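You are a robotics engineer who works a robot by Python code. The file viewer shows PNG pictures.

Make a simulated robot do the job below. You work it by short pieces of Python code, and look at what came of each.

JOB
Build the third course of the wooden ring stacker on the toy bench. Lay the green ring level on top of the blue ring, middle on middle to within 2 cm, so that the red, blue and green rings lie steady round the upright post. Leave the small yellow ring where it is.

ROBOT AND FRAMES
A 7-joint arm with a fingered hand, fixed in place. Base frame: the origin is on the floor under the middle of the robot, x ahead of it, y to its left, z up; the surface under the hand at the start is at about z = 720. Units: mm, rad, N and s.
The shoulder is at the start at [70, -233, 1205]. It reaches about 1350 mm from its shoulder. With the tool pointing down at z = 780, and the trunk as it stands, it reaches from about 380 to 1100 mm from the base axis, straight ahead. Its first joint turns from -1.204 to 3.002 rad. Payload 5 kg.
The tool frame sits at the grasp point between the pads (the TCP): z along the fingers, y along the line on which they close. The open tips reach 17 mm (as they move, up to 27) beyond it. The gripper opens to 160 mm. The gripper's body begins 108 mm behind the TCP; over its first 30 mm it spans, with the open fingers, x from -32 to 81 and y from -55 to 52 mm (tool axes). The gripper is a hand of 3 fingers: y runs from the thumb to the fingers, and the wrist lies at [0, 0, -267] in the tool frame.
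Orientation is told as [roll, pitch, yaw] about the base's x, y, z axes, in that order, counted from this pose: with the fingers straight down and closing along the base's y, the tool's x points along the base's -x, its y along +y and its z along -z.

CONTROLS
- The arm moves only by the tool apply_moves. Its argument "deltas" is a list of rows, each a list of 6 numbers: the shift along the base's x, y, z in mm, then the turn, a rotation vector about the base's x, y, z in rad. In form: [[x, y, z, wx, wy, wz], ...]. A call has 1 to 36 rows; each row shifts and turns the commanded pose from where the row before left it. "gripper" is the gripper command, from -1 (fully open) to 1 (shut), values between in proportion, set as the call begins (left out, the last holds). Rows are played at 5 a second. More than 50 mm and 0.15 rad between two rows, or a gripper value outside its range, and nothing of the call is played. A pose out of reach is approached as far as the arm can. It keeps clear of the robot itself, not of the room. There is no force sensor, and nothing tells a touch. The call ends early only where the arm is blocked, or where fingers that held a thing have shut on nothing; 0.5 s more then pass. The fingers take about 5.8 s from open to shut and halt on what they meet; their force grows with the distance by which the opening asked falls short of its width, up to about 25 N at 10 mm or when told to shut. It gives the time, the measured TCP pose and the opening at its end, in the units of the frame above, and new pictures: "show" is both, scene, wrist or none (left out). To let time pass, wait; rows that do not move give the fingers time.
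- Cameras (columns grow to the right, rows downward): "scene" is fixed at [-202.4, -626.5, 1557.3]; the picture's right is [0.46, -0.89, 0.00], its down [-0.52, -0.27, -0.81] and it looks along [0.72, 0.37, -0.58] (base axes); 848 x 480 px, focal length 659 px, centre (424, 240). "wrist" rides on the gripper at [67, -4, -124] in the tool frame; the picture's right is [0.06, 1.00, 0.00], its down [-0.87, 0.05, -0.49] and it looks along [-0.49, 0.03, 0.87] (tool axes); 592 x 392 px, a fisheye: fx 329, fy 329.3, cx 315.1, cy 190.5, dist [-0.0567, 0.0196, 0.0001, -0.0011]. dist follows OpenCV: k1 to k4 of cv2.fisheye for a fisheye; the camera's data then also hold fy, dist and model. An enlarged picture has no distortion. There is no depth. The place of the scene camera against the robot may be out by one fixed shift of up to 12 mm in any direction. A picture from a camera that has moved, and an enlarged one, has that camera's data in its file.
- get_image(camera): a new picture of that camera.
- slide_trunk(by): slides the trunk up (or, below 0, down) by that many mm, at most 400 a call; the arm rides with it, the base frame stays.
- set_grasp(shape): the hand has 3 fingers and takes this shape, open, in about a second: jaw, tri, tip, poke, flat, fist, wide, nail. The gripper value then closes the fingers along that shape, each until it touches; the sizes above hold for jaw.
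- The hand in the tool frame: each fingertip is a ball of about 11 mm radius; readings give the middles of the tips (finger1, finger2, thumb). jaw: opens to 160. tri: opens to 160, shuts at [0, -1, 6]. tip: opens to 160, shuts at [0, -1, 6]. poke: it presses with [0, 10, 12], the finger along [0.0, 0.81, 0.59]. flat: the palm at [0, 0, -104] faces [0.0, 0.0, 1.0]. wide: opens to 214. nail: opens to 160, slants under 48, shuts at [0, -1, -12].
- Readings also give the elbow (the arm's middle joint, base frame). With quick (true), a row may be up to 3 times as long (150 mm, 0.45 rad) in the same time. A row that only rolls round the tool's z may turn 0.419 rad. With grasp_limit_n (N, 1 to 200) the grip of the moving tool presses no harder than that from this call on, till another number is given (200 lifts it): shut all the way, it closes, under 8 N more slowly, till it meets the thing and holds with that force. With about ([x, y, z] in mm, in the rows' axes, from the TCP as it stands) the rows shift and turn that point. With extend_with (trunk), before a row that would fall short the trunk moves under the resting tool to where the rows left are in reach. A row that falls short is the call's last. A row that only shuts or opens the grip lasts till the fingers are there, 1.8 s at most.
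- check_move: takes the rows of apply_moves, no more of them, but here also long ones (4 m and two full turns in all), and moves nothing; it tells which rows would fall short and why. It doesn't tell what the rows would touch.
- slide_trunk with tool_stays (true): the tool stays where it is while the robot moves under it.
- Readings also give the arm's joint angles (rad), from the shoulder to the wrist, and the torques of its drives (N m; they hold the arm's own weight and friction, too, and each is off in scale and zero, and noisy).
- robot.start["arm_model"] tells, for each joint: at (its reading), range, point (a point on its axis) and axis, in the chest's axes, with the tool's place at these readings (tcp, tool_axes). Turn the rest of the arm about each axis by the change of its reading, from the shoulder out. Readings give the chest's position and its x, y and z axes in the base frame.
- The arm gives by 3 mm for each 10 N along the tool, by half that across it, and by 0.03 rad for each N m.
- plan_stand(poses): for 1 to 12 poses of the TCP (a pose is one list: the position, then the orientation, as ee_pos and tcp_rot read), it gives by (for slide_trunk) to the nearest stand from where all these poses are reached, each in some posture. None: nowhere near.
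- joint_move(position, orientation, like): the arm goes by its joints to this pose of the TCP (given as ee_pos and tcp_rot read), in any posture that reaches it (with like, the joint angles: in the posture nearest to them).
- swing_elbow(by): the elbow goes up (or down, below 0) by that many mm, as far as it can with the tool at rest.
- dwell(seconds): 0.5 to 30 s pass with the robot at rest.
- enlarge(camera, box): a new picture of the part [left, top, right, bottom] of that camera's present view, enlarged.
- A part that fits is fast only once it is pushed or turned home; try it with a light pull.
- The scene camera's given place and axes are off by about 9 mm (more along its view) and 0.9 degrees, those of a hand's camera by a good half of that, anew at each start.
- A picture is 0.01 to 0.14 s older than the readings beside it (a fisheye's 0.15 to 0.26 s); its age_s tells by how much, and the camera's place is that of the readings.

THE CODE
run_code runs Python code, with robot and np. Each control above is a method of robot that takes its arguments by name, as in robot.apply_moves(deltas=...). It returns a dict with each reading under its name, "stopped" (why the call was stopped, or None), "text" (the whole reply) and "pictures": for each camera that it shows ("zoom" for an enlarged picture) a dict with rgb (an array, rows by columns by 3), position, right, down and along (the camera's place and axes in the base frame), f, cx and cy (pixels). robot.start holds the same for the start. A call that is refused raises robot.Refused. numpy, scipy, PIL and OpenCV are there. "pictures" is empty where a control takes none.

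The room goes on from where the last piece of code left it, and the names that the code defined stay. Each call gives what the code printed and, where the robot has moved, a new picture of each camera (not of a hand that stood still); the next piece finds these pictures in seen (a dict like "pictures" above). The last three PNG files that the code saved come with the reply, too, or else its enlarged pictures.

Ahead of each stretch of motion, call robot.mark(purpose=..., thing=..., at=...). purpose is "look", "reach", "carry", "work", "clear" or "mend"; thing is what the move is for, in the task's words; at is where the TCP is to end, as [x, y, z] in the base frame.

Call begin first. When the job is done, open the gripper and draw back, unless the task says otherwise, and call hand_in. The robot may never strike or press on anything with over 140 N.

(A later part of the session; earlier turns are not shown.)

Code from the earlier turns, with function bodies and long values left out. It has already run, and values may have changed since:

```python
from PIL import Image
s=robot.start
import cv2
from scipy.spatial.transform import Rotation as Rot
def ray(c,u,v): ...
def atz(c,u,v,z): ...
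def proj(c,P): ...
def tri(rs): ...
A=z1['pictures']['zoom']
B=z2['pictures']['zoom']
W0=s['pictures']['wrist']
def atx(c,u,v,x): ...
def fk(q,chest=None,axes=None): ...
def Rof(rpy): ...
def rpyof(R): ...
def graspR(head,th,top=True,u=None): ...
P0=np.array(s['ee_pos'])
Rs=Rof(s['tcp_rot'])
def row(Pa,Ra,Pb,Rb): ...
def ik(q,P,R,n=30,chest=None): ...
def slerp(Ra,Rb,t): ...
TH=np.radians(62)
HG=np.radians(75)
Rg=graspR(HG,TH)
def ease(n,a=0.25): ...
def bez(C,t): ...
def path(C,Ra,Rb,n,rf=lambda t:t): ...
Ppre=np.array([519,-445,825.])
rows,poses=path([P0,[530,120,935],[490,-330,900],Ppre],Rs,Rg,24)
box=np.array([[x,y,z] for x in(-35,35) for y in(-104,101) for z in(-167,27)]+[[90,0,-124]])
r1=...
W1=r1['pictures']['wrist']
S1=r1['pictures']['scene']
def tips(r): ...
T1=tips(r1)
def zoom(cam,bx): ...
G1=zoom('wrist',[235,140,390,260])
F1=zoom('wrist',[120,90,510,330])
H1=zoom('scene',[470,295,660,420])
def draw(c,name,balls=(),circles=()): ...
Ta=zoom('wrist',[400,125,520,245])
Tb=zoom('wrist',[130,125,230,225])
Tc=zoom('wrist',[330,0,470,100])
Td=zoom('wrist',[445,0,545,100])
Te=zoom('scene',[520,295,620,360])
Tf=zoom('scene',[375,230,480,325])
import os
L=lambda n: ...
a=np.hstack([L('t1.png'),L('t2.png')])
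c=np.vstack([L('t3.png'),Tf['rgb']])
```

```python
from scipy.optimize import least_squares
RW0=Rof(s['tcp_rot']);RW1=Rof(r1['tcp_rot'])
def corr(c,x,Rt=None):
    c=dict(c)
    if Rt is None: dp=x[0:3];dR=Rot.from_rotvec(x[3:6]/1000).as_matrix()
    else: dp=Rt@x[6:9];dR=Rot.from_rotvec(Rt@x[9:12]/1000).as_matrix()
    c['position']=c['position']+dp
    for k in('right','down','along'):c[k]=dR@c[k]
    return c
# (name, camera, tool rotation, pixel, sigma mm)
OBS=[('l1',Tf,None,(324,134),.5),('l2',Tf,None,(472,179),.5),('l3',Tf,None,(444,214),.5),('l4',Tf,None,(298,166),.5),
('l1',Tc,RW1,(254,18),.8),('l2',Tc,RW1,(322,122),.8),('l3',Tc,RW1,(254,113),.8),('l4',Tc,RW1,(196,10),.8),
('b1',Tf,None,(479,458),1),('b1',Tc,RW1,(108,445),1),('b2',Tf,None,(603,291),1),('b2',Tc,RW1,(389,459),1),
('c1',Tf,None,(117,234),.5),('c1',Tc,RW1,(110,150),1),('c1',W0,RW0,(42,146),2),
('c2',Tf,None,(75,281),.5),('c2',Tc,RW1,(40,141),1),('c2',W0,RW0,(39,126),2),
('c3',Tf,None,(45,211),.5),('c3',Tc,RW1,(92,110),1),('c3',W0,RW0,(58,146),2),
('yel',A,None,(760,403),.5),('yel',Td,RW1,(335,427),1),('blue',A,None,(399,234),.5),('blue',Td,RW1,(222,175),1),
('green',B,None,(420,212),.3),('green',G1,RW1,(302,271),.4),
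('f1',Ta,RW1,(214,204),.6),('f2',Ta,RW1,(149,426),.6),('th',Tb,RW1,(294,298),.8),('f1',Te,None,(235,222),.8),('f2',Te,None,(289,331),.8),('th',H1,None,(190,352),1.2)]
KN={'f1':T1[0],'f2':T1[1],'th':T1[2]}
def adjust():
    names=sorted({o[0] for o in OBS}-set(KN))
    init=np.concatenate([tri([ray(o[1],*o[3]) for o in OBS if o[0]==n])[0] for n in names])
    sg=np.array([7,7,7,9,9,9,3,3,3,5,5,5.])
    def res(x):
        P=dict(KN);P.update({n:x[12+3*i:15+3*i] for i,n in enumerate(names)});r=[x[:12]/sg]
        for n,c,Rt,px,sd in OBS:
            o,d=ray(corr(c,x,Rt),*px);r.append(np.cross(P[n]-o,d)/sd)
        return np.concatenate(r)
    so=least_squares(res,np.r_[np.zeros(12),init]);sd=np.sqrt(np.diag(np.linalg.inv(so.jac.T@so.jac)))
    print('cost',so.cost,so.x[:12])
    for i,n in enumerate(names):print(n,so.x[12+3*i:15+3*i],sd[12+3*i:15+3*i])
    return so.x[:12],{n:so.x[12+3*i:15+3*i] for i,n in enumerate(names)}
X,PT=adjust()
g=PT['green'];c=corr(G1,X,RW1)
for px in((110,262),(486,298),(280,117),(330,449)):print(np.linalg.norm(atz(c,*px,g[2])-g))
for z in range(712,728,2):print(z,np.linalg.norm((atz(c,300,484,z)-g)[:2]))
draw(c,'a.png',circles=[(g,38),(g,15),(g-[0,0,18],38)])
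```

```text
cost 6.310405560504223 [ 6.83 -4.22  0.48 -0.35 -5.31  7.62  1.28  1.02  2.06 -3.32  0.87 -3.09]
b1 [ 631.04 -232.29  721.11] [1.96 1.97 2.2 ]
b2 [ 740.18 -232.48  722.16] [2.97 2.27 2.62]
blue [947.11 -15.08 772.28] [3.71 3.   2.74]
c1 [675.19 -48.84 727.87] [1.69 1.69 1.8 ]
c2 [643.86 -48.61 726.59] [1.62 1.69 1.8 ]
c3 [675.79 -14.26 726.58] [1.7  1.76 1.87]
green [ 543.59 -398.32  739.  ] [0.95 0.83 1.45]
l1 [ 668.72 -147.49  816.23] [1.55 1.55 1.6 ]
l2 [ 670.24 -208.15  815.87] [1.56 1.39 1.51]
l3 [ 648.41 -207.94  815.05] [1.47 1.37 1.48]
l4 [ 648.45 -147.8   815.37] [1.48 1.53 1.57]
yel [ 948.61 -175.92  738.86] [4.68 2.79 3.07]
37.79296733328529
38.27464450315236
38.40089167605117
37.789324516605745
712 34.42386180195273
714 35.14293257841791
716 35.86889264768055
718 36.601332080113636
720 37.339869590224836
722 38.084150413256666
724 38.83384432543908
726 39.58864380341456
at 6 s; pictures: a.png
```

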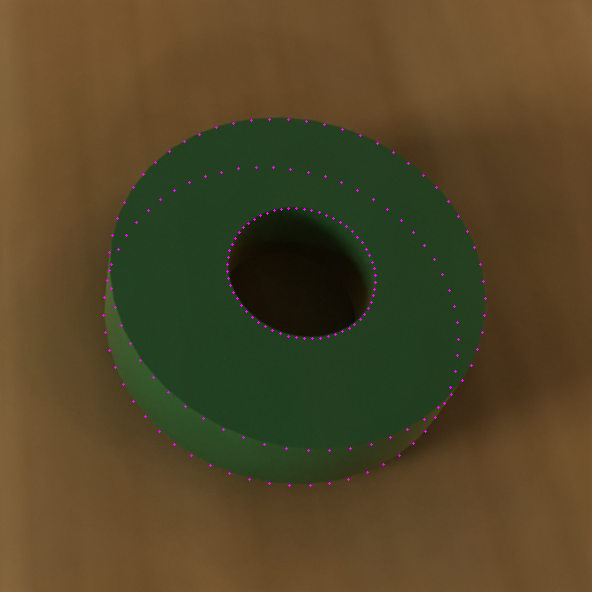

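```python
MID=np.array([-7.5,-0.8,5.5])
Pg=np.array([543.6,-398.3,734.7])-Rg@MID
Pc=np.array(r1['ee_pos']);Rc=Rof(r1['tcp_rot'])
hd=np.array([np.cos(HG),np.sin(HG),0])
rows,poses=path([Pc,Pg+[0,0,45]-10*hd,Pg],Rc,Rg,8)
print(Pg,Rot.from_matrix(Rg@Rc.T).as_rotvec()*1000)
robot.mark(purpose='reach',thing='green ring',at=[float(v) for v in Pg])
r2=robot.apply_moves(deltas=rows,show='both');print(r2['text'])
T2=tips(r2);print(T2,(T2[1]+T2[2])/2)
RW2=Rof(r2['tcp_rot'])
G2=zoom('wrist',[150,40,480,370])
draw(corr(G2,X,RW2),'a.png',[(t,11) for t in T2],[(g,38),(g,15),(g-[0,0,18],38)])
```

```text
[ 542.86 -399.46  743.93] [ 6.03 -1.22 -3.04]
clock: 8.0
ee_pos: [543.6, -400.9, 744.3]
tcp_rot: [0.29, 1.064, -1.515]
width: 103.7
shape: jaw
fingertips: [[15.8, 62.2, 6.0], [-14.8, 61.8, 6.0], [-0.1, -64.1, 5.1]]
joint angles: [1.239, 1.569, -1.869, 1.983, -0.3, 0.628, 2.178]
joint torques: [16.34, 15.54, 11.66, 8.1, 1.26, 1.01, -0.33]
elbow: [102.4, -795.7, 1180.5]
joints allow a turn about the tool's z of: [0.698, -5.061]
trunk travel left (down, up): [-595.0, 345.0]
chest position: [2.2, -6.8, 1203.6]
chest axes: [[1.0, -0.0001, -0.0019], [0.0001, 1.0, 0.0061], [0.0019, -0.0061, 1.0]]
[[ 604.98 -400.33  763.96]
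 [ 605.42 -415.08  737.15]
 [ 482.6  -384.03  732.94]] [ 544.01 -399.55  735.05]
at 8 s; pictures: scene, wrist, a.png
```

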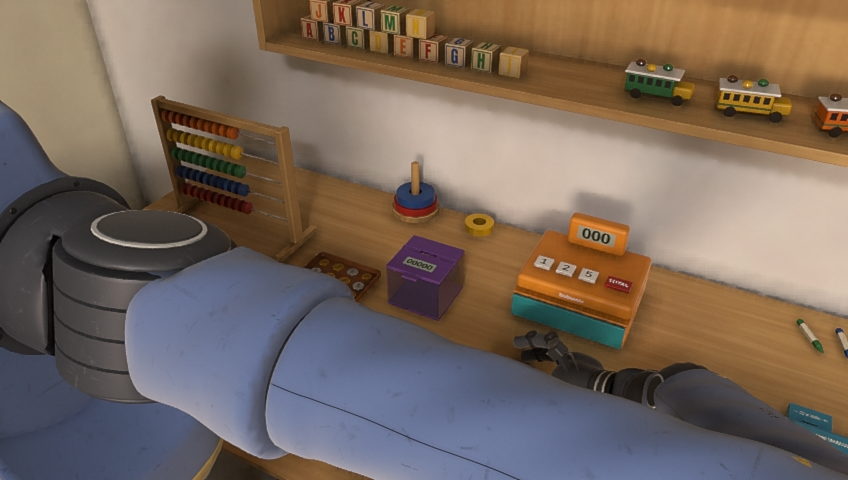

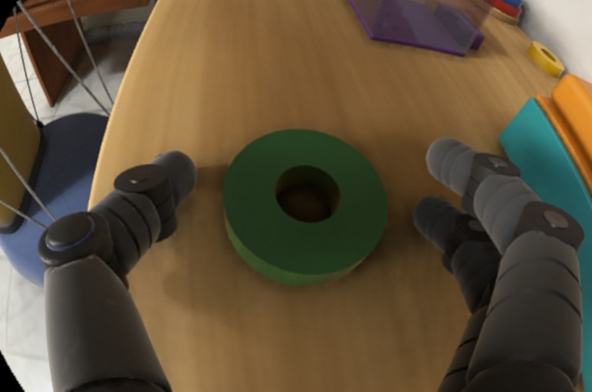

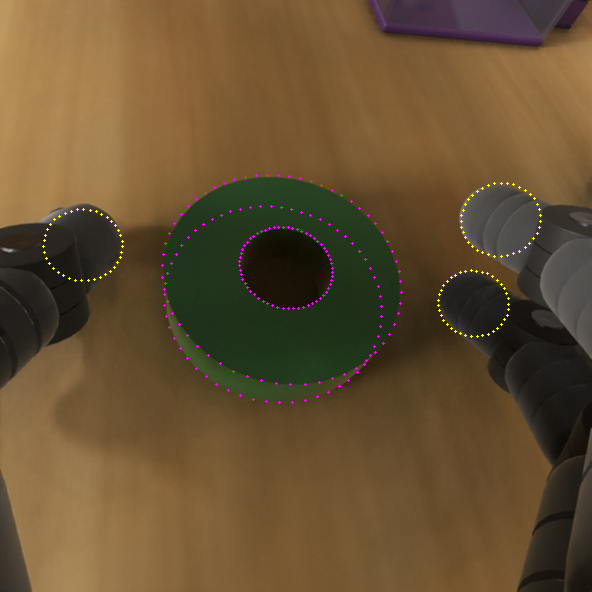

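```python
def outline(c):
    im=cv2.GaussianBlur(c['rgb'].astype(np.float32),(0,0),1)
    m=((im[...,1]-im[...,0])>-3).astype(np.uint8)&((im[...,1]-im[...,2])>6).astype(np.uint8)
    m=cv2.morphologyEx(m,cv2.MORPH_OPEN,np.ones((5,5),np.uint8))
    cs,_=cv2.findContours(m,cv2.RETR_EXTERNAL,cv2.CHAIN_APPROX_NONE)
    return max(cs,key=cv2.contourArea)[::4,0].astype(float)
def cyl(p,r,h,n=np.array([0,0,1.])):
    n=n/np.linalg.norm(n);a=np.cross([0,1,0],n);a/=np.linalg.norm(a);b=np.cross(n,a)
    t=np.linspace(0,2*np.pi,120,endpoint=False)[:,None];c=p+r*(a*np.cos(t)+b*np.sin(t))
    return np.vstack([c,c-h*n])
def sil(c,pts,P):
    uv=proj(c,P);h=uv[cv2.convexHull(uv.astype(np.float32),returnPoints=False)[:,0]]
    e=np.roll(h,-1,0)-h;nn=np.stack([e[:,1],-e[:,0]],1);nn/=np.linalg.norm(nn,axis=1)[:,None]
    if ((h.mean(0)-h[0])@nn[0])>0:nn=-nn
    return (pts@nn.T-(h*nn).sum(1)).max(1)
G2b=zoom('wrist',[205,105,405,305])
views=[(corr(G1,X,RW1),outline(G1)),(corr(G2b,X,RW2),outline(G2b))]
so=least_squares(lambda x:np.concatenate([sil(c,o,cyl(x[:3],x[3],x[4])) for c,o in views]),np.r_[g,38,18],loss='soft_l1');print(so.x,np.std(so.fun))
for c,o in views+[(corr(B,X),outline(B))]:
    so=least_squares(lambda x:sil(c,o,cyl(x[:3],38,x[3])),np.r_[g,18],loss='soft_l1');print('r38',so.x,np.std(so.fun))
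    so=least_squares(lambda x:sil(c,o,cyl(np.r_[x[:2],738],x[2],x[3])),np.r_[g[:2],38,18],loss='soft_l1');print('z738',so.x,np.std(so.fun))
im=G2b['rgb'].copy()
for u,v in views[1][1]:cv2.circle(im,(int(u),int(v)),1,(255,0,255),-1)
Image.fromarray(im).save('a.png')
```

```text
[ 544.7  -396.14  734.97   38.69   17.69] 3.221650742666422
r38 [ 543.85 -397.57  738.51   18.34] 1.6290205838793272
z738 [ 544.01 -397.27   38.1    18.38] 1.6290205196026268
r38 [ 544.1  -397.5   737.01   18.64] 3.7371991627220797
z738 [ 543.82 -398.08   37.7    18.49] 3.737199163263718
r38 [ 551.86 -395.51  730.9    19.81] 1.2645287447291025
z738 [ 545.44 -397.53   37.67   19.64] 1.2645287117653081
at 8 s; pictures: a.png
```

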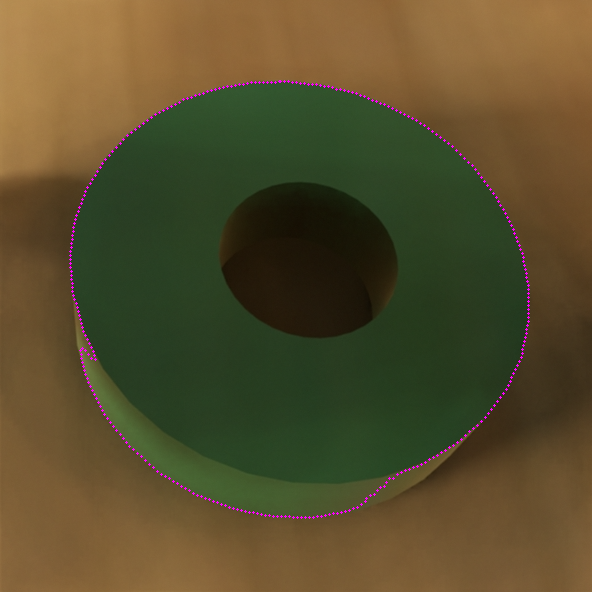

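```python
robot.mark(purpose='reach',thing='green ring',at=[543.6,-399.3,743])
r3=robot.apply_moves(deltas=[[0,0.4,-0.35,0,0,0]]*4+[[0]*6]*4,gripper=0.22,grasp_limit_n=20,show='both');print(r3['text'])
T3=tips(r3);print(T3,(T3[1]+T3[2])/2,np.linalg.norm(T3[1]-T3[2]))
RW3=Rof(r3['tcp_rot'])
G3=zoom('wrist',[170,60,450,340])
g=np.array([544,-397.7,737.5])
draw(corr(G3,X,RW3),'a.png',[(t,11) for t in T3],[(g,38),(g,15),(g-[0,0,18],38)])
```

```text
clock: 10.5
ee_pos: [543.6, -398.0, 743.1]
tcp_rot: [0.299, 1.059, -1.509]
width: 64.8
shape: jaw
fingertips: [[15.5, 33.6, 5.9], [-14.9, 44.4, 7.1], [-0.4, -46.7, 5.0]]
joint angles: [1.237, 1.567, -1.869, 1.988, -0.295, 0.62, 2.175]
joint torques: [18.13, 15.63, 11.84, 8.21, 1.56, 1.25, 0.11]
elbow: [102.4, -795.7, 1180.5]
joints allow a turn about the tool's z of: [0.698, -5.061]
trunk travel left (down, up): [-595.0, 345.0]
chest position: [2.3, -6.8, 1203.5]
chest axes: [[1.0, 0.0, -0.002], [0.0, 1.0, 0.0061], [0.002, -0.0061, 1.0]]
[[ 577.14 -392.04  758.7 ]
 [ 588.83 -408.01  733.19]
 [ 499.54 -384.73  733.67]] [ 544.18 -396.37  733.43] 92.27063454859294
at 11 s; pictures: scene, wrist, a.png
```

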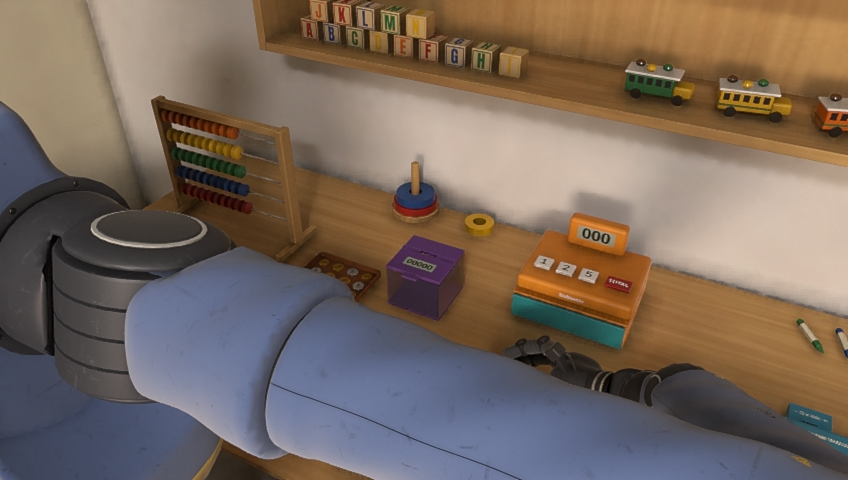

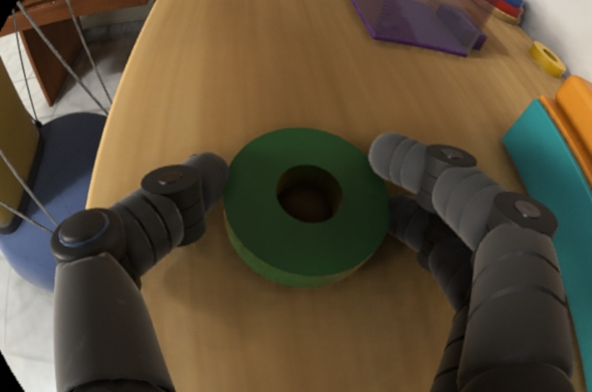

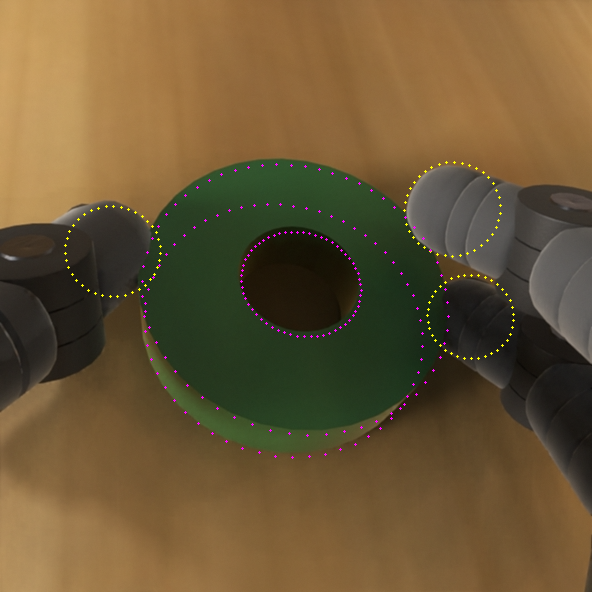

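```python
cA=corr(A,X);cZ=corr(Z0,X);cS=corr(S1,X)
print('wall',atz(cA,0,172,720),atz(cA,680,357,720),atz(corr(Td,X,RW1),440,560,720),atz(corr(Td,X,RW1),260,345,720))
print('post top',atx(cA,397.5,73,947))
for x in (980,990,1000):
    p=atx(cZ,430,87,x);f=atz(cZ,200,114,p[2]);print(x,'shelf front bottom',atx(cZ,200,128,f[0]))
P3=np.array(r3['ee_pos'])
RT=RW3.T@(np.array([544,-396.3,737.5])-P3);print('ring top in tool',RT)
def seg_clear(pts):
    out=[]
    for a,b in zip(pts,pts[1:]):
        w=a+(b-a)*np.linspace(0,1,30)[:,None]
        out.append(np.hypot(np.maximum(0,780-w[:,0]),np.maximum(0,1105-w[:,2])).min().round())
    return out
for hp in (15,20,25,30,35):
    Rp=Rot.from_rotvec([0,0,np.radians(hp)-HG]).as_matrix()@RW3
    Pa=np.array([947,-15,885.])-Rp@RT
    Pl=P3+[0,0,60]
    rows,poses=path([Pl,Pl+[10,10,110],Pa+[-220,-170,0],Pa],RW3,Rp,22)
    c=robot.check_move(deltas=[[0,0,60,0,0,0]]+rows+[[0,0,-95,0,0,0]]);print(hp,c['text'])
    q=r3['joint angles']
    for P,R in poses:q,e=ik(q,P,R,chest=r3['chest position'])
    p,_,pts=fk(q,r3['chest position']);print('   ',q,round(e,3),pts[3:6].round().tolist(),seg_clear(np.vstack([pts[3:6],p])))
```

```text
wall [987.17 207.88 720.  ] [ 991.1  -122.59  720.  ] [ 985.14 -242.4   720.  ] [986.83 -74.23 720.  ]
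post top [947.   -14.85 846.37]
980 shelf front bottom [ 776.41 -135.14 1117.54]
990 shelf front bottom [ 784.67 -130.92 1113.79]
1000 shelf front bottom [ 792.94 -126.71 1110.05]
ring top in tool [-4.06 -0.76  4.16]
15 every row is in reach
fingertips at the last pose, as now bent (base frame): [[966.0, -42.0, 811.0], [959.0, -60.0, 785.0], [935.0, 30.0, 786.0]]
    [ 1.01  0.59 -1.13  1.87 -0.52 -1.03  3.  ] 0.0 [[487.0, -524.0, 961.0], [696.0, -161.0, 1040.0], [717.0, -73.0, 1015.0]] [np.float64(106.0), np.float64(106.0), np.float64(109.0)]
20 every row is in reach
fingertips at the last pose, as now bent (base frame): [[968.0, -40.0, 811.0], [963.0, -59.0, 785.0], [931.0, 29.0, 786.0]]
    [ 1.06  0.63 -1.2   1.87 -0.51 -0.91  3.  ] 0.0 [[487.0, -544.0, 987.0], [700.0, -179.0, 1044.0], [723.0, -93.0, 1015.0]] [np.float64(101.0), np.float64(101.0), np.float64(106.0)]
25 every row is in reach
fingertips at the last pose, as now bent (base frame): [[970.0, -38.0, 811.0], [967.0, -57.0, 785.0], [927.0, 27.0, 786.0]]
    [ 1.13  0.67 -1.28  1.86 -0.48 -0.79  3.  ] 0.0 [[489.0, -562.0, 1017.0], [705.0, -197.0, 1048.0], [730.0, -112.0, 1015.0]] [np.float64(95.0), np.float64(94.0), np.float64(103.0)]
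30 every row is in reach
fingertips at the last pose, as now bent (base frame): [[972.0, -36.0, 811.0], [970.0, -55.0, 785.0], [923.0, 25.0, 786.0]]
    [ 1.21  0.71 -1.39  1.85 -0.43 -0.66  3.  ] 0.0 [[491.0, -577.0, 1052.0], [711.0, -213.0, 1051.0], [739.0, -130.0, 1015.0]] [np.float64(87.0), np.float64(87.0), np.float64(98.0)]
35 every row is in reach
fingertips at the last pose, as now bent (base frame): [[974.0, -34.0, 811.0], [973.0, -53.0, 785.0], [920.0, 23.0, 786.0]]
    [ 1.3   0.73 -1.51  1.83 -0.37 -0.53  3.  ] 0.0 [[494.0, -588.0, 1089.0], [718.0, -228.0, 1054.0], [750.0, -148.0, 1015.0]] [np.float64(80.0), np.float64(80.0), np.float64(94.0)]
at 11 s; pictures: scene, wrist
```

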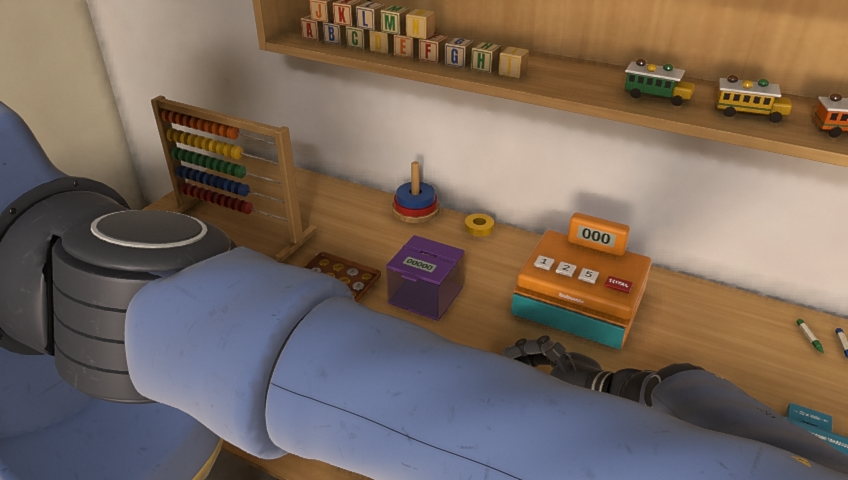

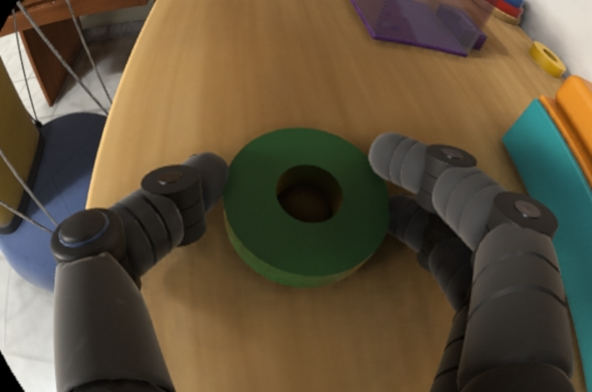

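```python
HP=np.radians(19)
Rp=Rot.from_rotvec([0,0,HP-HG]).as_matrix()@RW3
Pend=np.array([947,-15,791.])-Rp@RT
robot.mark(purpose='carry',thing='green ring',at=[float(v) for v in Pend])
r4=robot.apply_moves(deltas=[[0,0,6,0,0,0],[0,0,14,0,0,0],[1,1,20,0,0,0],[2,2,20,0,0,0]],show='both');print(r4['text'])
RW4=Rof(r4['tcp_rot']);P4=np.array(r4['ee_pos'])
G4=zoom('wrist',[170,60,450,340]);g4=P4+RW4@RT
draw(corr(G4,X,RW4),'a.png',[],[(g4,38),(g4,15),(g4-[0,0,18],38)])
```

```text
clock: 11.8
ee_pos: [547.5, -392.2, 803.5]
tcp_rot: [0.292, 1.059, -1.513]
width: 64.7
shape: jaw
fingertips: [[15.5, 33.6, 5.9], [-14.9, 44.4, 7.1], [-0.4, -46.7, 5.0]]
joint angles: [1.278, 1.62, -1.78, 2.054, -0.387, 0.618, 2.234]
joint torques: [16.5, 13.81, 14.05, 7.93, 2.32, 1.63, -0.03]
elbow: [78.0, -794.7, 1194.2]
joints allow a turn about the tool's z of: [0.698, -5.236]
trunk travel left (down, up): [-595.0, 345.0]
chest position: [2.2, -6.7, 1203.4]
chest axes: [[1.0, 0.0001, -0.0019], [-0.0001, 1.0, 0.0061], [0.0019, -0.0061, 1.0]]
at 12 s; pictures: scene, wrist, a.png
```

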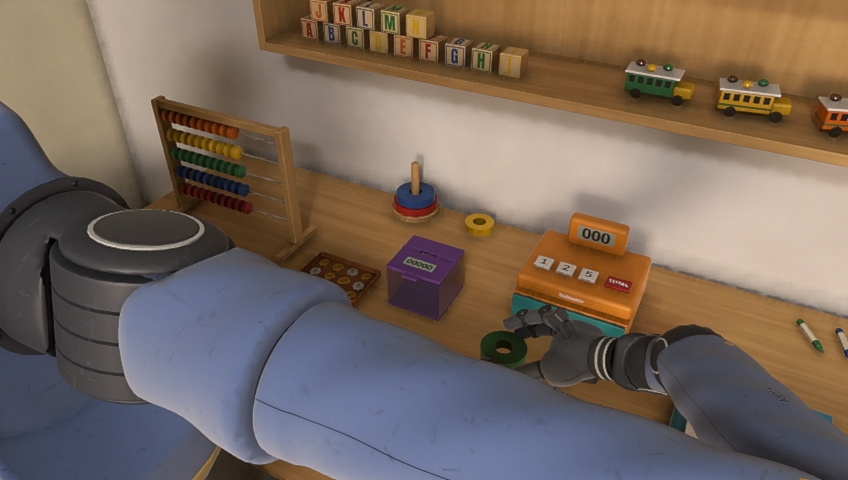

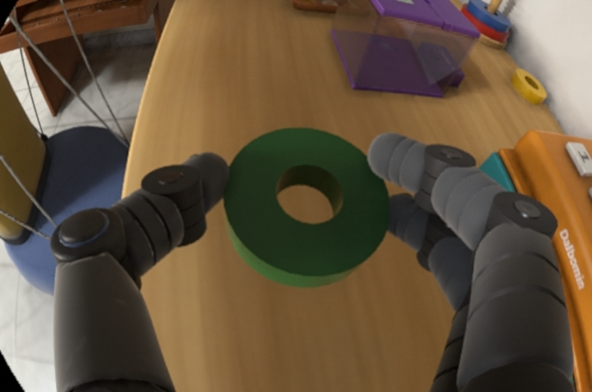

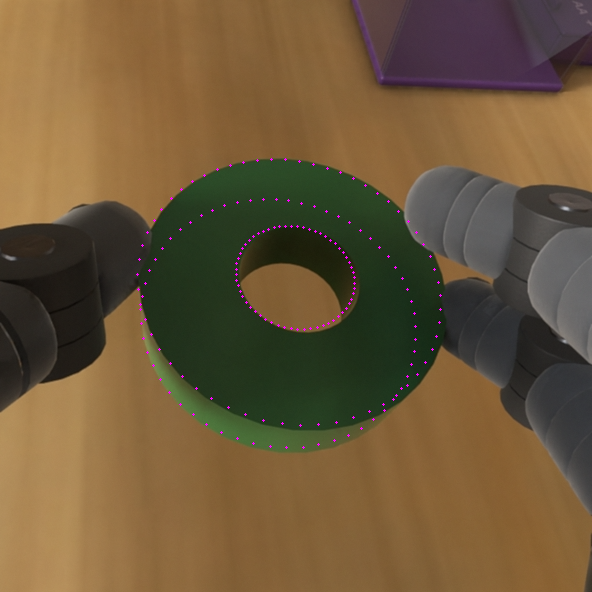

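```python
Pa=np.array([865,-62,885.])-Rp@RT
rows,poses=path([P4,P4+[10,15,100],Pa+[-190,-120,5],Pa],RW4,Rp,18)
print(np.linalg.norm(np.array(rows)[:,:3],axis=1).max())
q=r4['joint angles'];mc=[]
for P,R in poses:
    q,e=ik(q,P,R,chest=r4['chest position']);p,_,pts=fk(q,r4['chest position']);mc.append(min(seg_clear(np.vstack([pts[3:6],p]))))
    print((P+R@RT-[0,0,18]).round(),mc[-1],end=' | ')
c=robot.check_move(deltas=rows);print(c['text'])
if 'every row' in c['text'] and min(mc)>110:
    r5=robot.apply_moves(deltas=rows,show='both');print(r5['text'])
    RW5=Rof(r5['tcp_rot']);P5=np.array(r5['ee_pos'])
    G5=zoom('wrist',[130,0,450,320]);g5=P5+RW5@RT
    draw(corr(G5,X,RW5),'a.png',[],[(g5,38),(g5,15),(g5-[0,0,18],38),([947,-15,846.4],9),([947,-15,772.3],44)])
    H5=zoom('scene',[360,130,480,235]);draw(corr(H5,X),'b.png',[],[(g5,38),(g5,15)])
    print(fk(r5['joint angles'],r5['chest position'],r5['chest axes'])[2])
```

```text
33.39805189463557
[ 548. -391.  780.] 345.0 | [ 549. -389.  786.] 344.0 | [ 552. -384.  801.] 339.0 | [ 561. -370.  820.] 328.0 | [ 576. -348.  837.] 312.0 | [ 594. -323.  849.] 294.0 | [ 614. -297.  857.] 277.0 | [ 634. -271.  862.] 261.0 | [ 656. -246.  865.] 247.0 | [ 678. -221.  868.] 233.0 | [ 701. -197.  869.] 220.0 | [ 724. -173.  869.] 207.0 | [ 749. -150.  870.] 196.0 | [ 774. -128.  869.] 184.0 | [ 800. -108.  869.] 173.0 | [825. -89. 868.] 163.0 | [846. -74. 868.] 154.0 | [860. -65. 867.] 149.0 | [865. -62. 867.] 147.0 | every row is in reach
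fingertips at the last pose, as now bent (base frame): [[885.0, -91.0, 906.0], [879.0, -109.0, 880.0], [849.0, -21.0, 881.0]]
clock: 12.6
ee_pos: [554.6, -383.1, 831.9]
tcp_rot: [0.285, 1.058, -1.585]
width: 61.8
shape: jaw
fingertips: [[14.4, 41.3, 6.0], [-15.2, 41.3, 6.8], [-0.5, -43.0, 5.4]]
joint angles: [1.292, 1.646, -1.749, 2.112, -0.37, 0.553, 2.323]
joint torques: [15.63, 12.67, 13.33, 7.33, 2.21, 1.41, -0.06]
elbow: [63.9, -792.9, 1200.3]
joints allow a turn about the tool's z of: [0.698, -5.236]
trunk travel left (down, up): [-594.0, 346.0]
chest position: [2.0, -6.5, 1203.5]
chest axes: [[1.0, 0.0001, -0.0018], [-0.0001, 1.0, 0.0059], [0.0018, -0.0059, 1.0]]
stopped in row 3: the held thing left the tool; the commanded pose is now the measured one
[[  66.42 -151.6  1203.43]
 [  66.42 -239.5  1202.91]
 [  54.17 -407.52 1205.37]
 [  59.56 -802.3  1194.61]
 [ 416.16 -643.96 1024.04]
 [ 471.92 -603.53  959.77]
 [ 488.12 -557.73  933.97]]
at 13 s; pictures: scene, wrist, a.png, b.png
```

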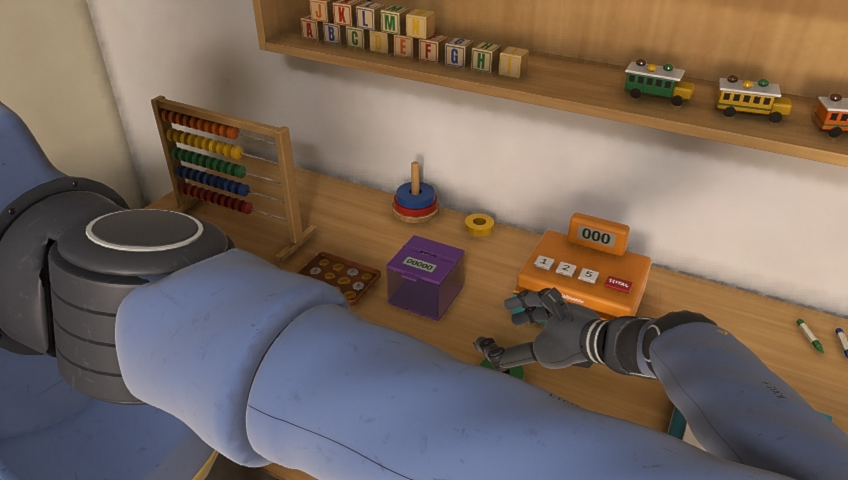

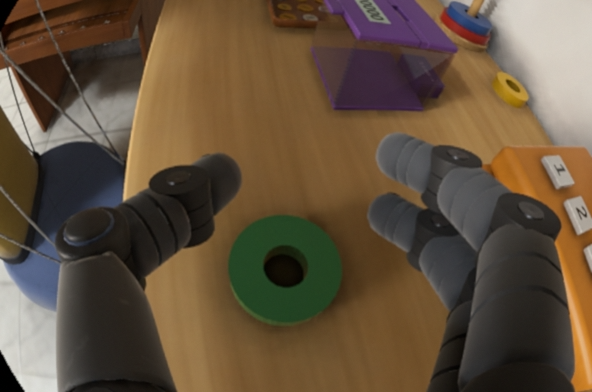

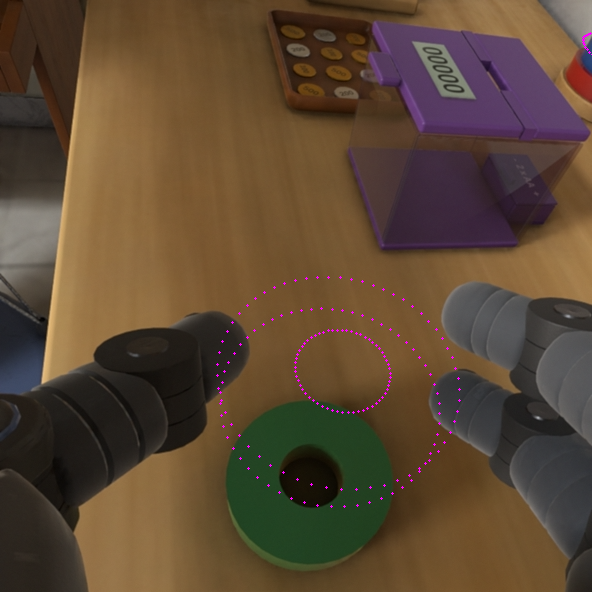

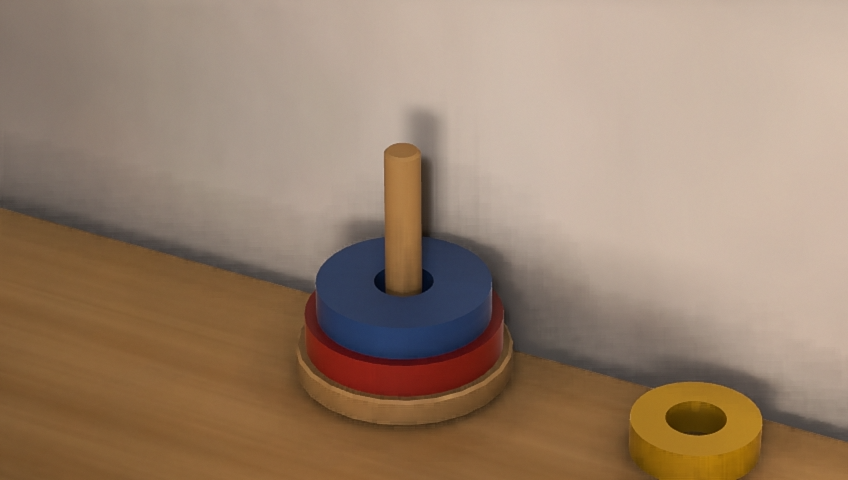

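```python
G5b=zoom('wrist',[215,200,355,340]);c=corr(G5b,X,RW5);o=outline(G5b)
so=least_squares(lambda x:sil(c,o,cyl(x[:3],38,x[3])),np.r_[g,18],loss='soft_l1');print('r38',so.x,np.std(so.fun));gn=so.x[:3]
print([ (k,v['age_s']) for k,v in r5['pictures'].items()])
Image.fromarray(np.hstack([r4['pictures']['wrist']['rgb'],r5['pictures']['wrist']['rgb']])).save('a.png')
o3=outline(G3);o4=outline(G4);print(cv2.fitEllipse(o3.astype(np.float32)),cv2.fitEllipse(o4.astype(np.float32)))
Image.fromarray(np.hstack([cv2.resize(r4['pictures']['scene']['rgb'][295:395,465:585],None,fx=5,fy=5,interpolation=cv2.INTER_CUBIC),cv2.resize(r5['pictures']['scene']['rgb'][295:395,465:585],None,fx=5,fy=5,interpolation=cv2.INTER_CUBIC)])).save('b.png')
Image.fromarray((255*(np.hstack([G3['rgb'],G4['rgb']])/255.)**0.55).astype(np.uint8)).save('c.png')
```

```text
r38 [ 554.07 -387.48  742.74   17.68] 1.650982232882096
[('scene', 0.065), ('wrist', 0.233)]
((289.4524841308594, 303.28558349609375), (289.09185791015625, 307.920654296875), 113.14546203613281) ((289.0252380371094, 303.84912109375), (289.3335266113281, 306.8265686035156), 113.03726196289062)
at 13 s; pictures: a.png, b.png, c.png
```

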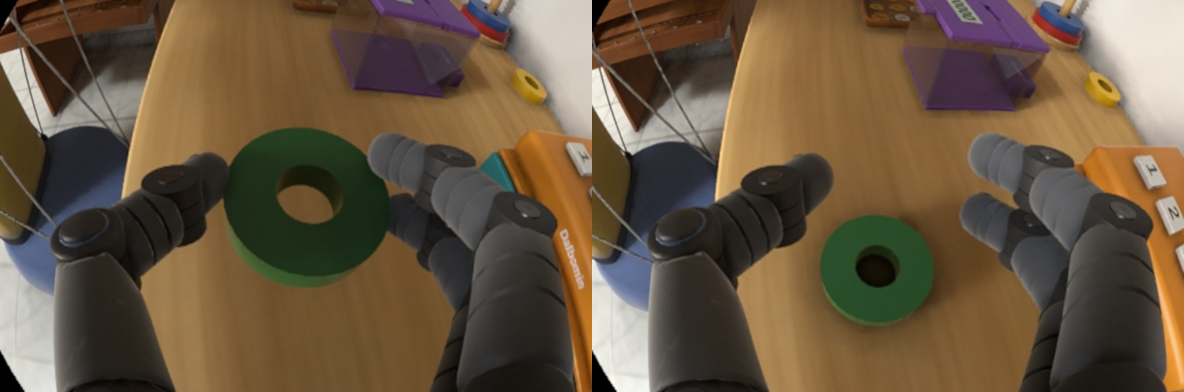

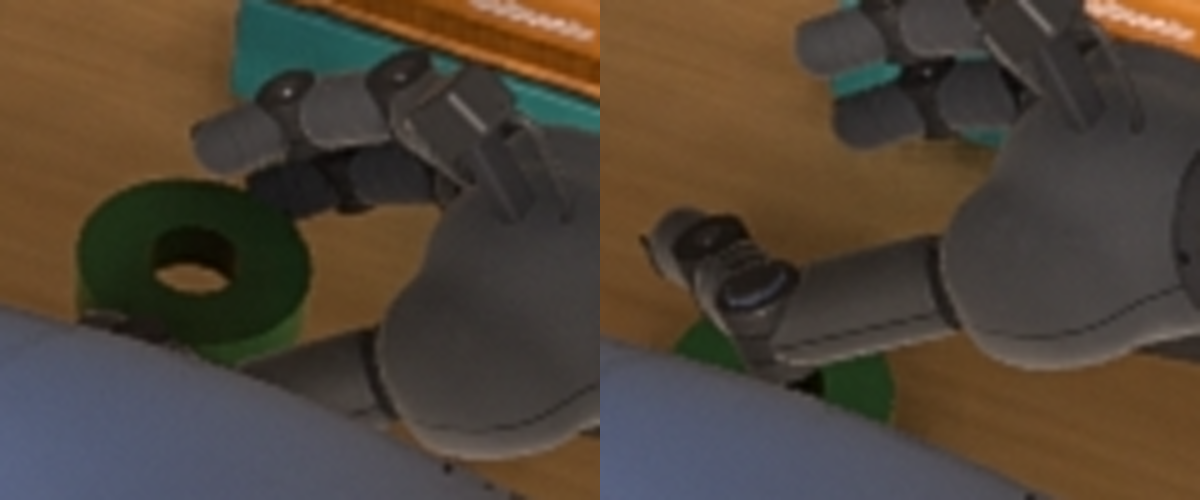

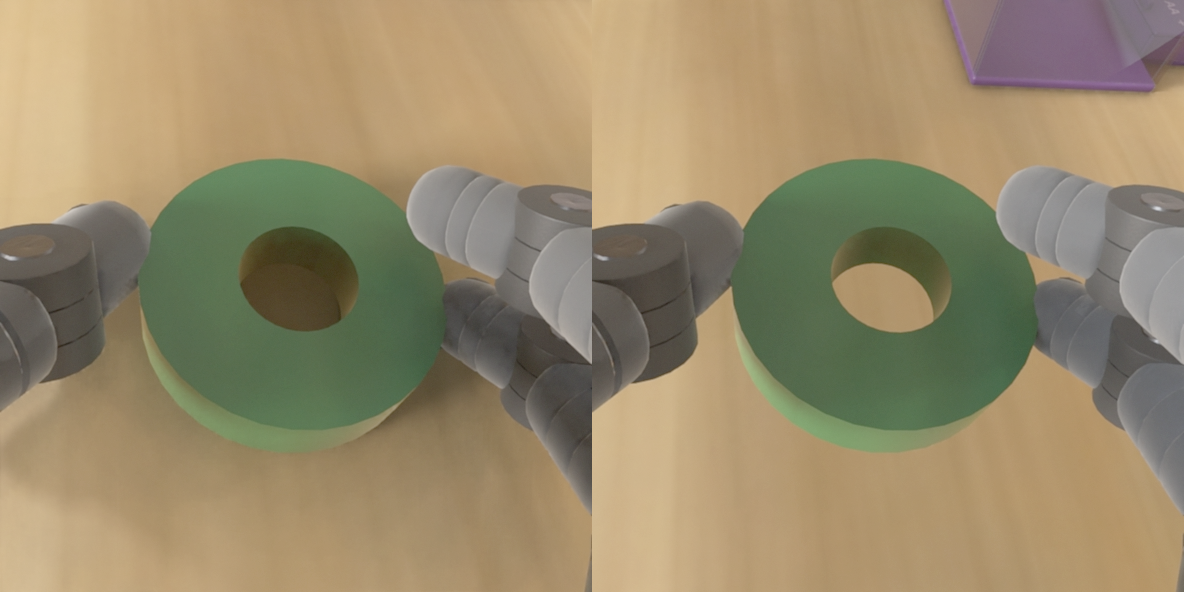

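```python
r6=robot.get_image(camera='wrist');print(r6['text']);print({k:v for k,v in r6['pictures']['wrist'].items() if k!='rgb'}, r5['pictures']['wrist']['position'])
G6=zoom('wrist',[215,200,355,340]);c=corr(G6,X,RW5);o=outline(G6)
so=least_squares(lambda x:sil(c,o,cyl(x[:3],38,x[3])),np.r_[g,18],loss='soft_l1');print('r38',so.x,np.std(so.fun));gn=so.x[:3]
G6b=zoom('wrist',[260,0,530,200])
draw(corr(G6b,X,RW5),'a.png',[(PT[k],2) for k in PT if k!='green'])
H6=zoom('scene',[460,335,550,405]);draw(corr(H6,X),'b.png',[],[(gn,38)])
draw(c,'c.png',[],[(gn,38),(gn,15),(gn-[0,0,18],38)])
```

```text
taken
{'position': array([ 515.7, -452.6,  947.6]), 'right': array([ 0.96, -0.23,  0.19]), 'down': array([-0.1 , -0.85, -0.52]), 'along': array([ 0.28,  0.48, -0.83]), 'f': 329.0, 'cx': 315.1, 'cy': 190.5, 'fy': 329.3, 'dist': array([-0.06,  0.02,  0.  , -0.  ]), 'model': 'fisheye', 'age_s': 0.233} [ 515.7 -452.6  947.6]
r38 [ 554.04 -387.49  742.75   17.46] 1.682020424867851
at 13 s; pictures: a.png, b.png, c.png
```

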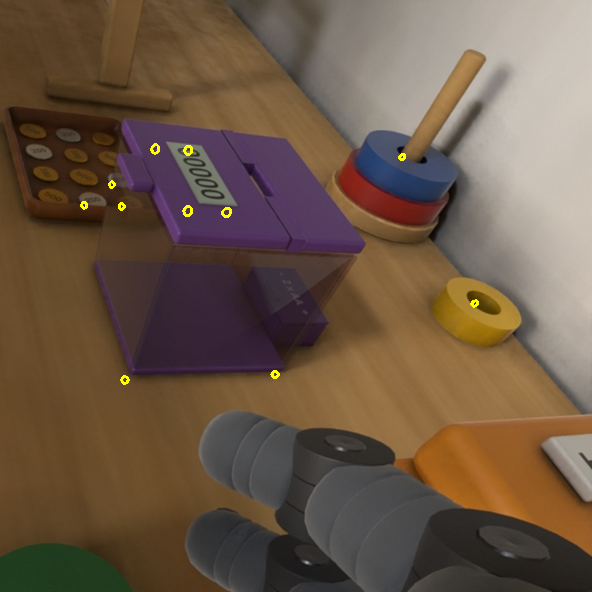

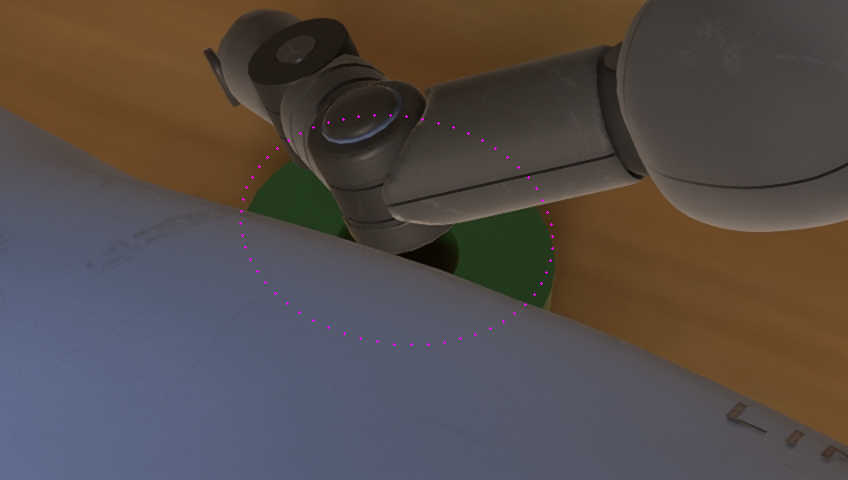

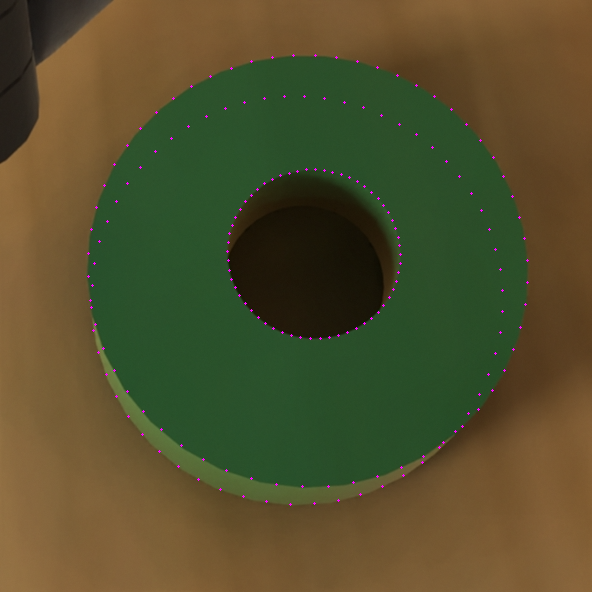

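```python
robot.mark(purpose='mend',thing='green ring',at=[547,-392,742])
r6=robot.dwell(seconds=0.5);print(r6['text'])
RW6=Rof(r6['tcp_rot']);P6=np.array(r6['ee_pos'])
G6=zoom('wrist',[215,200,355,340]);c=corr(G6,X,RW6);o=outline(G6)
so=least_squares(lambda x:sil(c,o,cyl(x[:3],38,x[3])),np.r_[g,18],loss='soft_l1');print('r38',so.x,np.std(so.fun));gn=so.x[:3]
G6b=zoom('wrist',[260,0,530,200])
draw(corr(G6b,X,RW6),'a.png',[(PT[k],2) for k in PT if k!='green'])
H6=zoom('scene',[460,335,550,405]);draw(corr(H6,X),'b.png',[],[(gn,38)])
draw(c,'c.png',[],[(gn,38),(gn,15),(gn-[0,0,18],38)])
```

```text
clock: 13.1
ee_pos: [554.2, -383.3, 831.6]
tcp_rot: [0.286, 1.06, -1.583]
width: 62.1
shape: jaw
fingertips: [[14.4, 41.3, 6.0], [-14.8, 42.6, 5.4], [-0.5, -43.0, 5.4]]
joint angles: [1.292, 1.646, -1.751, 2.112, -0.367, 0.555, 2.323]
joint torques: [16.13, 13.48, 13.86, 7.26, 2.46, 1.36, 0.15]
elbow: [63.9, -792.9, 1200.3]
trunk travel left (down, up): [-594.0, 346.0]
chest position: [2.1, -6.7, 1203.5]
chest axes: [[1.0, 0.0, -0.0018], [0.0, 1.0, 0.0061], [0.0018, -0.0061, 1.0]]
r38 [ 551.68 -390.03  737.9    17.28] 1.467315289919758
at 13 s; pictures: scene, wrist, a.png, b.png, c.png
```

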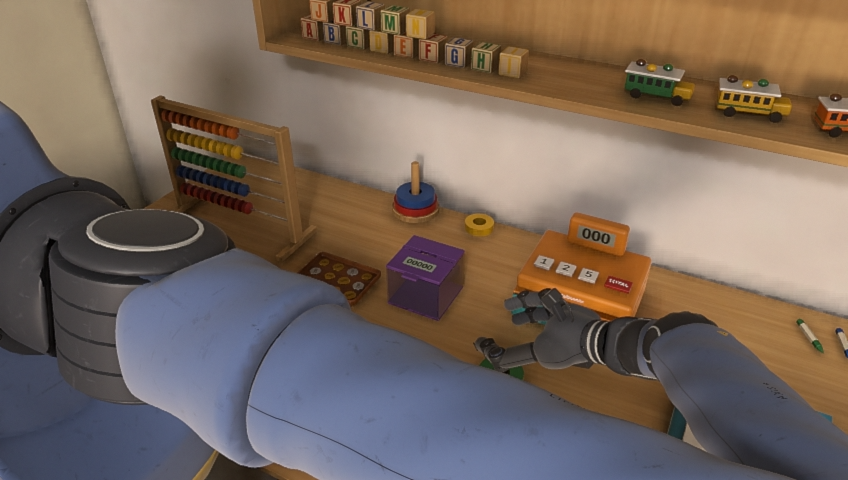

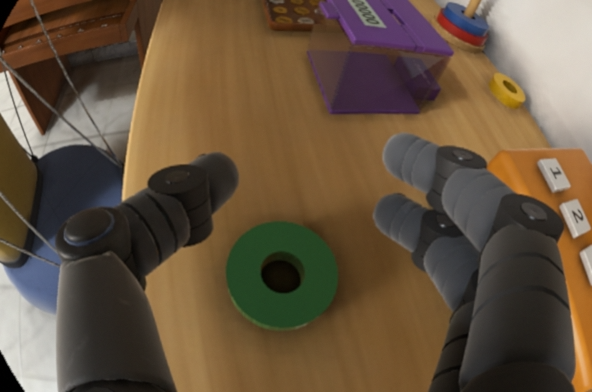

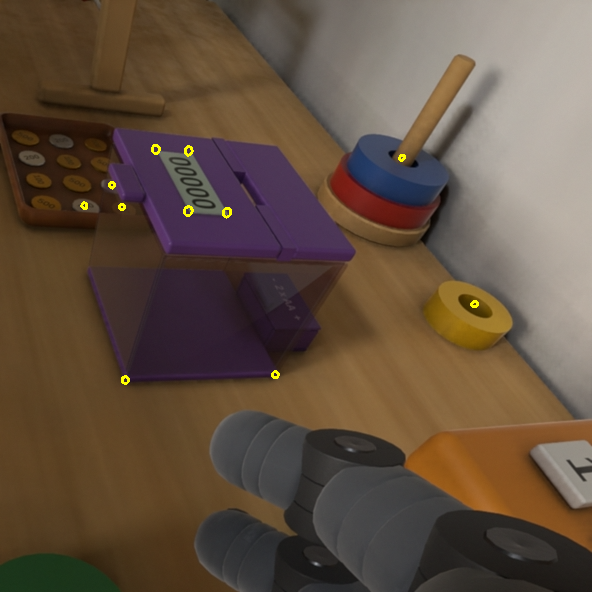

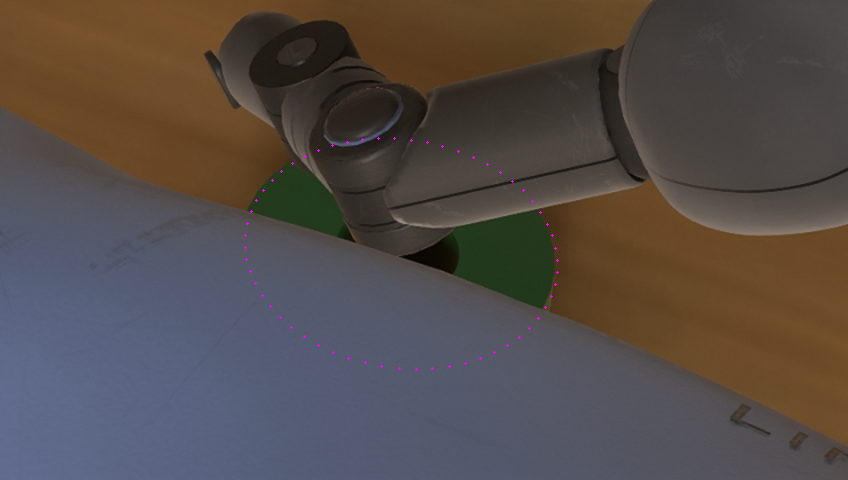

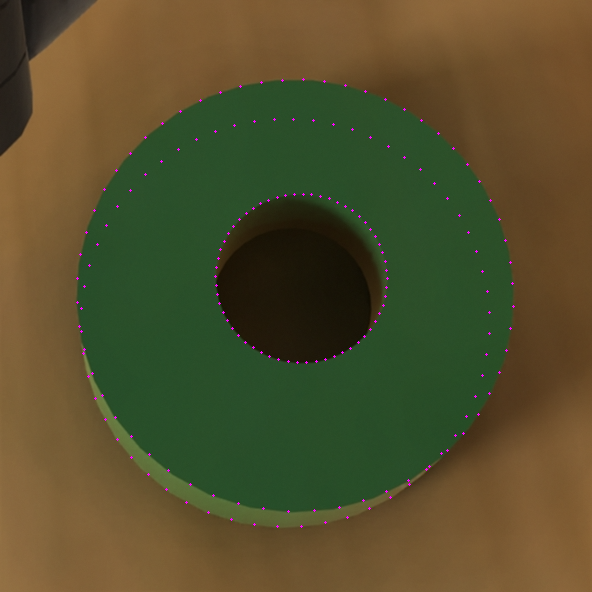

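```python
HG=np.radians(71);Rg=graspR(HG,TH)
Pg=np.array([551.7,-390.0,733.0])-Rg@MID
rows,poses=path([P6,Pg+[0,0,40],Pg],RW6,Rg,9)
robot.mark(purpose='mend',thing='green ring',at=[float(v) for v in Pg])
r7=robot.apply_moves(deltas=rows,gripper=-0.15,show='both');print(r7['text'])
T7=tips(r7);print(T7,(T7[1]+T7[2])/2)
RW7=Rof(r7['tcp_rot'])
G7=zoom('wrist',[150,40,480,370]);c=corr(G7,X,RW7);o=outline(G7)
so=least_squares(lambda x:sil(c,o,cyl(x[:3],38,18)),gn,loss='soft_l1');print('r38',so.x,np.std(so.fun));g7=so.x
draw(c,'a.png',[(t,11) for t in T7],[(gn,38),(gn,15),(gn-[0,0,18],38)])
```

```text
clock: 15.2
ee_pos: [551.2, -390.9, 744.9]
tcp_rot: [0.29, 1.058, -1.588]
width: 91.6
shape: jaw
fingertips: [[14.7, 55.8, 5.6], [-14.8, 56.0, 5.5], [0.0, -58.1, 4.7]]
joint angles: [1.173, 1.573, -1.82, 2.019, -0.234, 0.546, 2.238]
joint torques: [19.18, 19.65, 12.45, 8.5, 1.95, 1.18, 0.0]
elbow: [100.7, -792.3, 1181.9]
joints allow a turn about the tool's z of: [0.698, -5.236]
trunk travel left (down, up): [-594.0, 346.0]
chest position: [2.2, -6.8, 1203.5]
chest axes: [[1.0, 0.0, -0.0019], [0.0, 1.0, 0.0061], [0.0019, -0.0061, 1.0]]
[[ 606.23 -393.86  762.9 ]
 [ 606.14 -408.47  737.27]
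 [ 497.19 -371.57  734.54]] [ 551.67 -390.02  735.91]
r38 [ 551.16 -390.47  735.97] 1.316172209101015
at 15 s; pictures: scene, wrist, a.png
```

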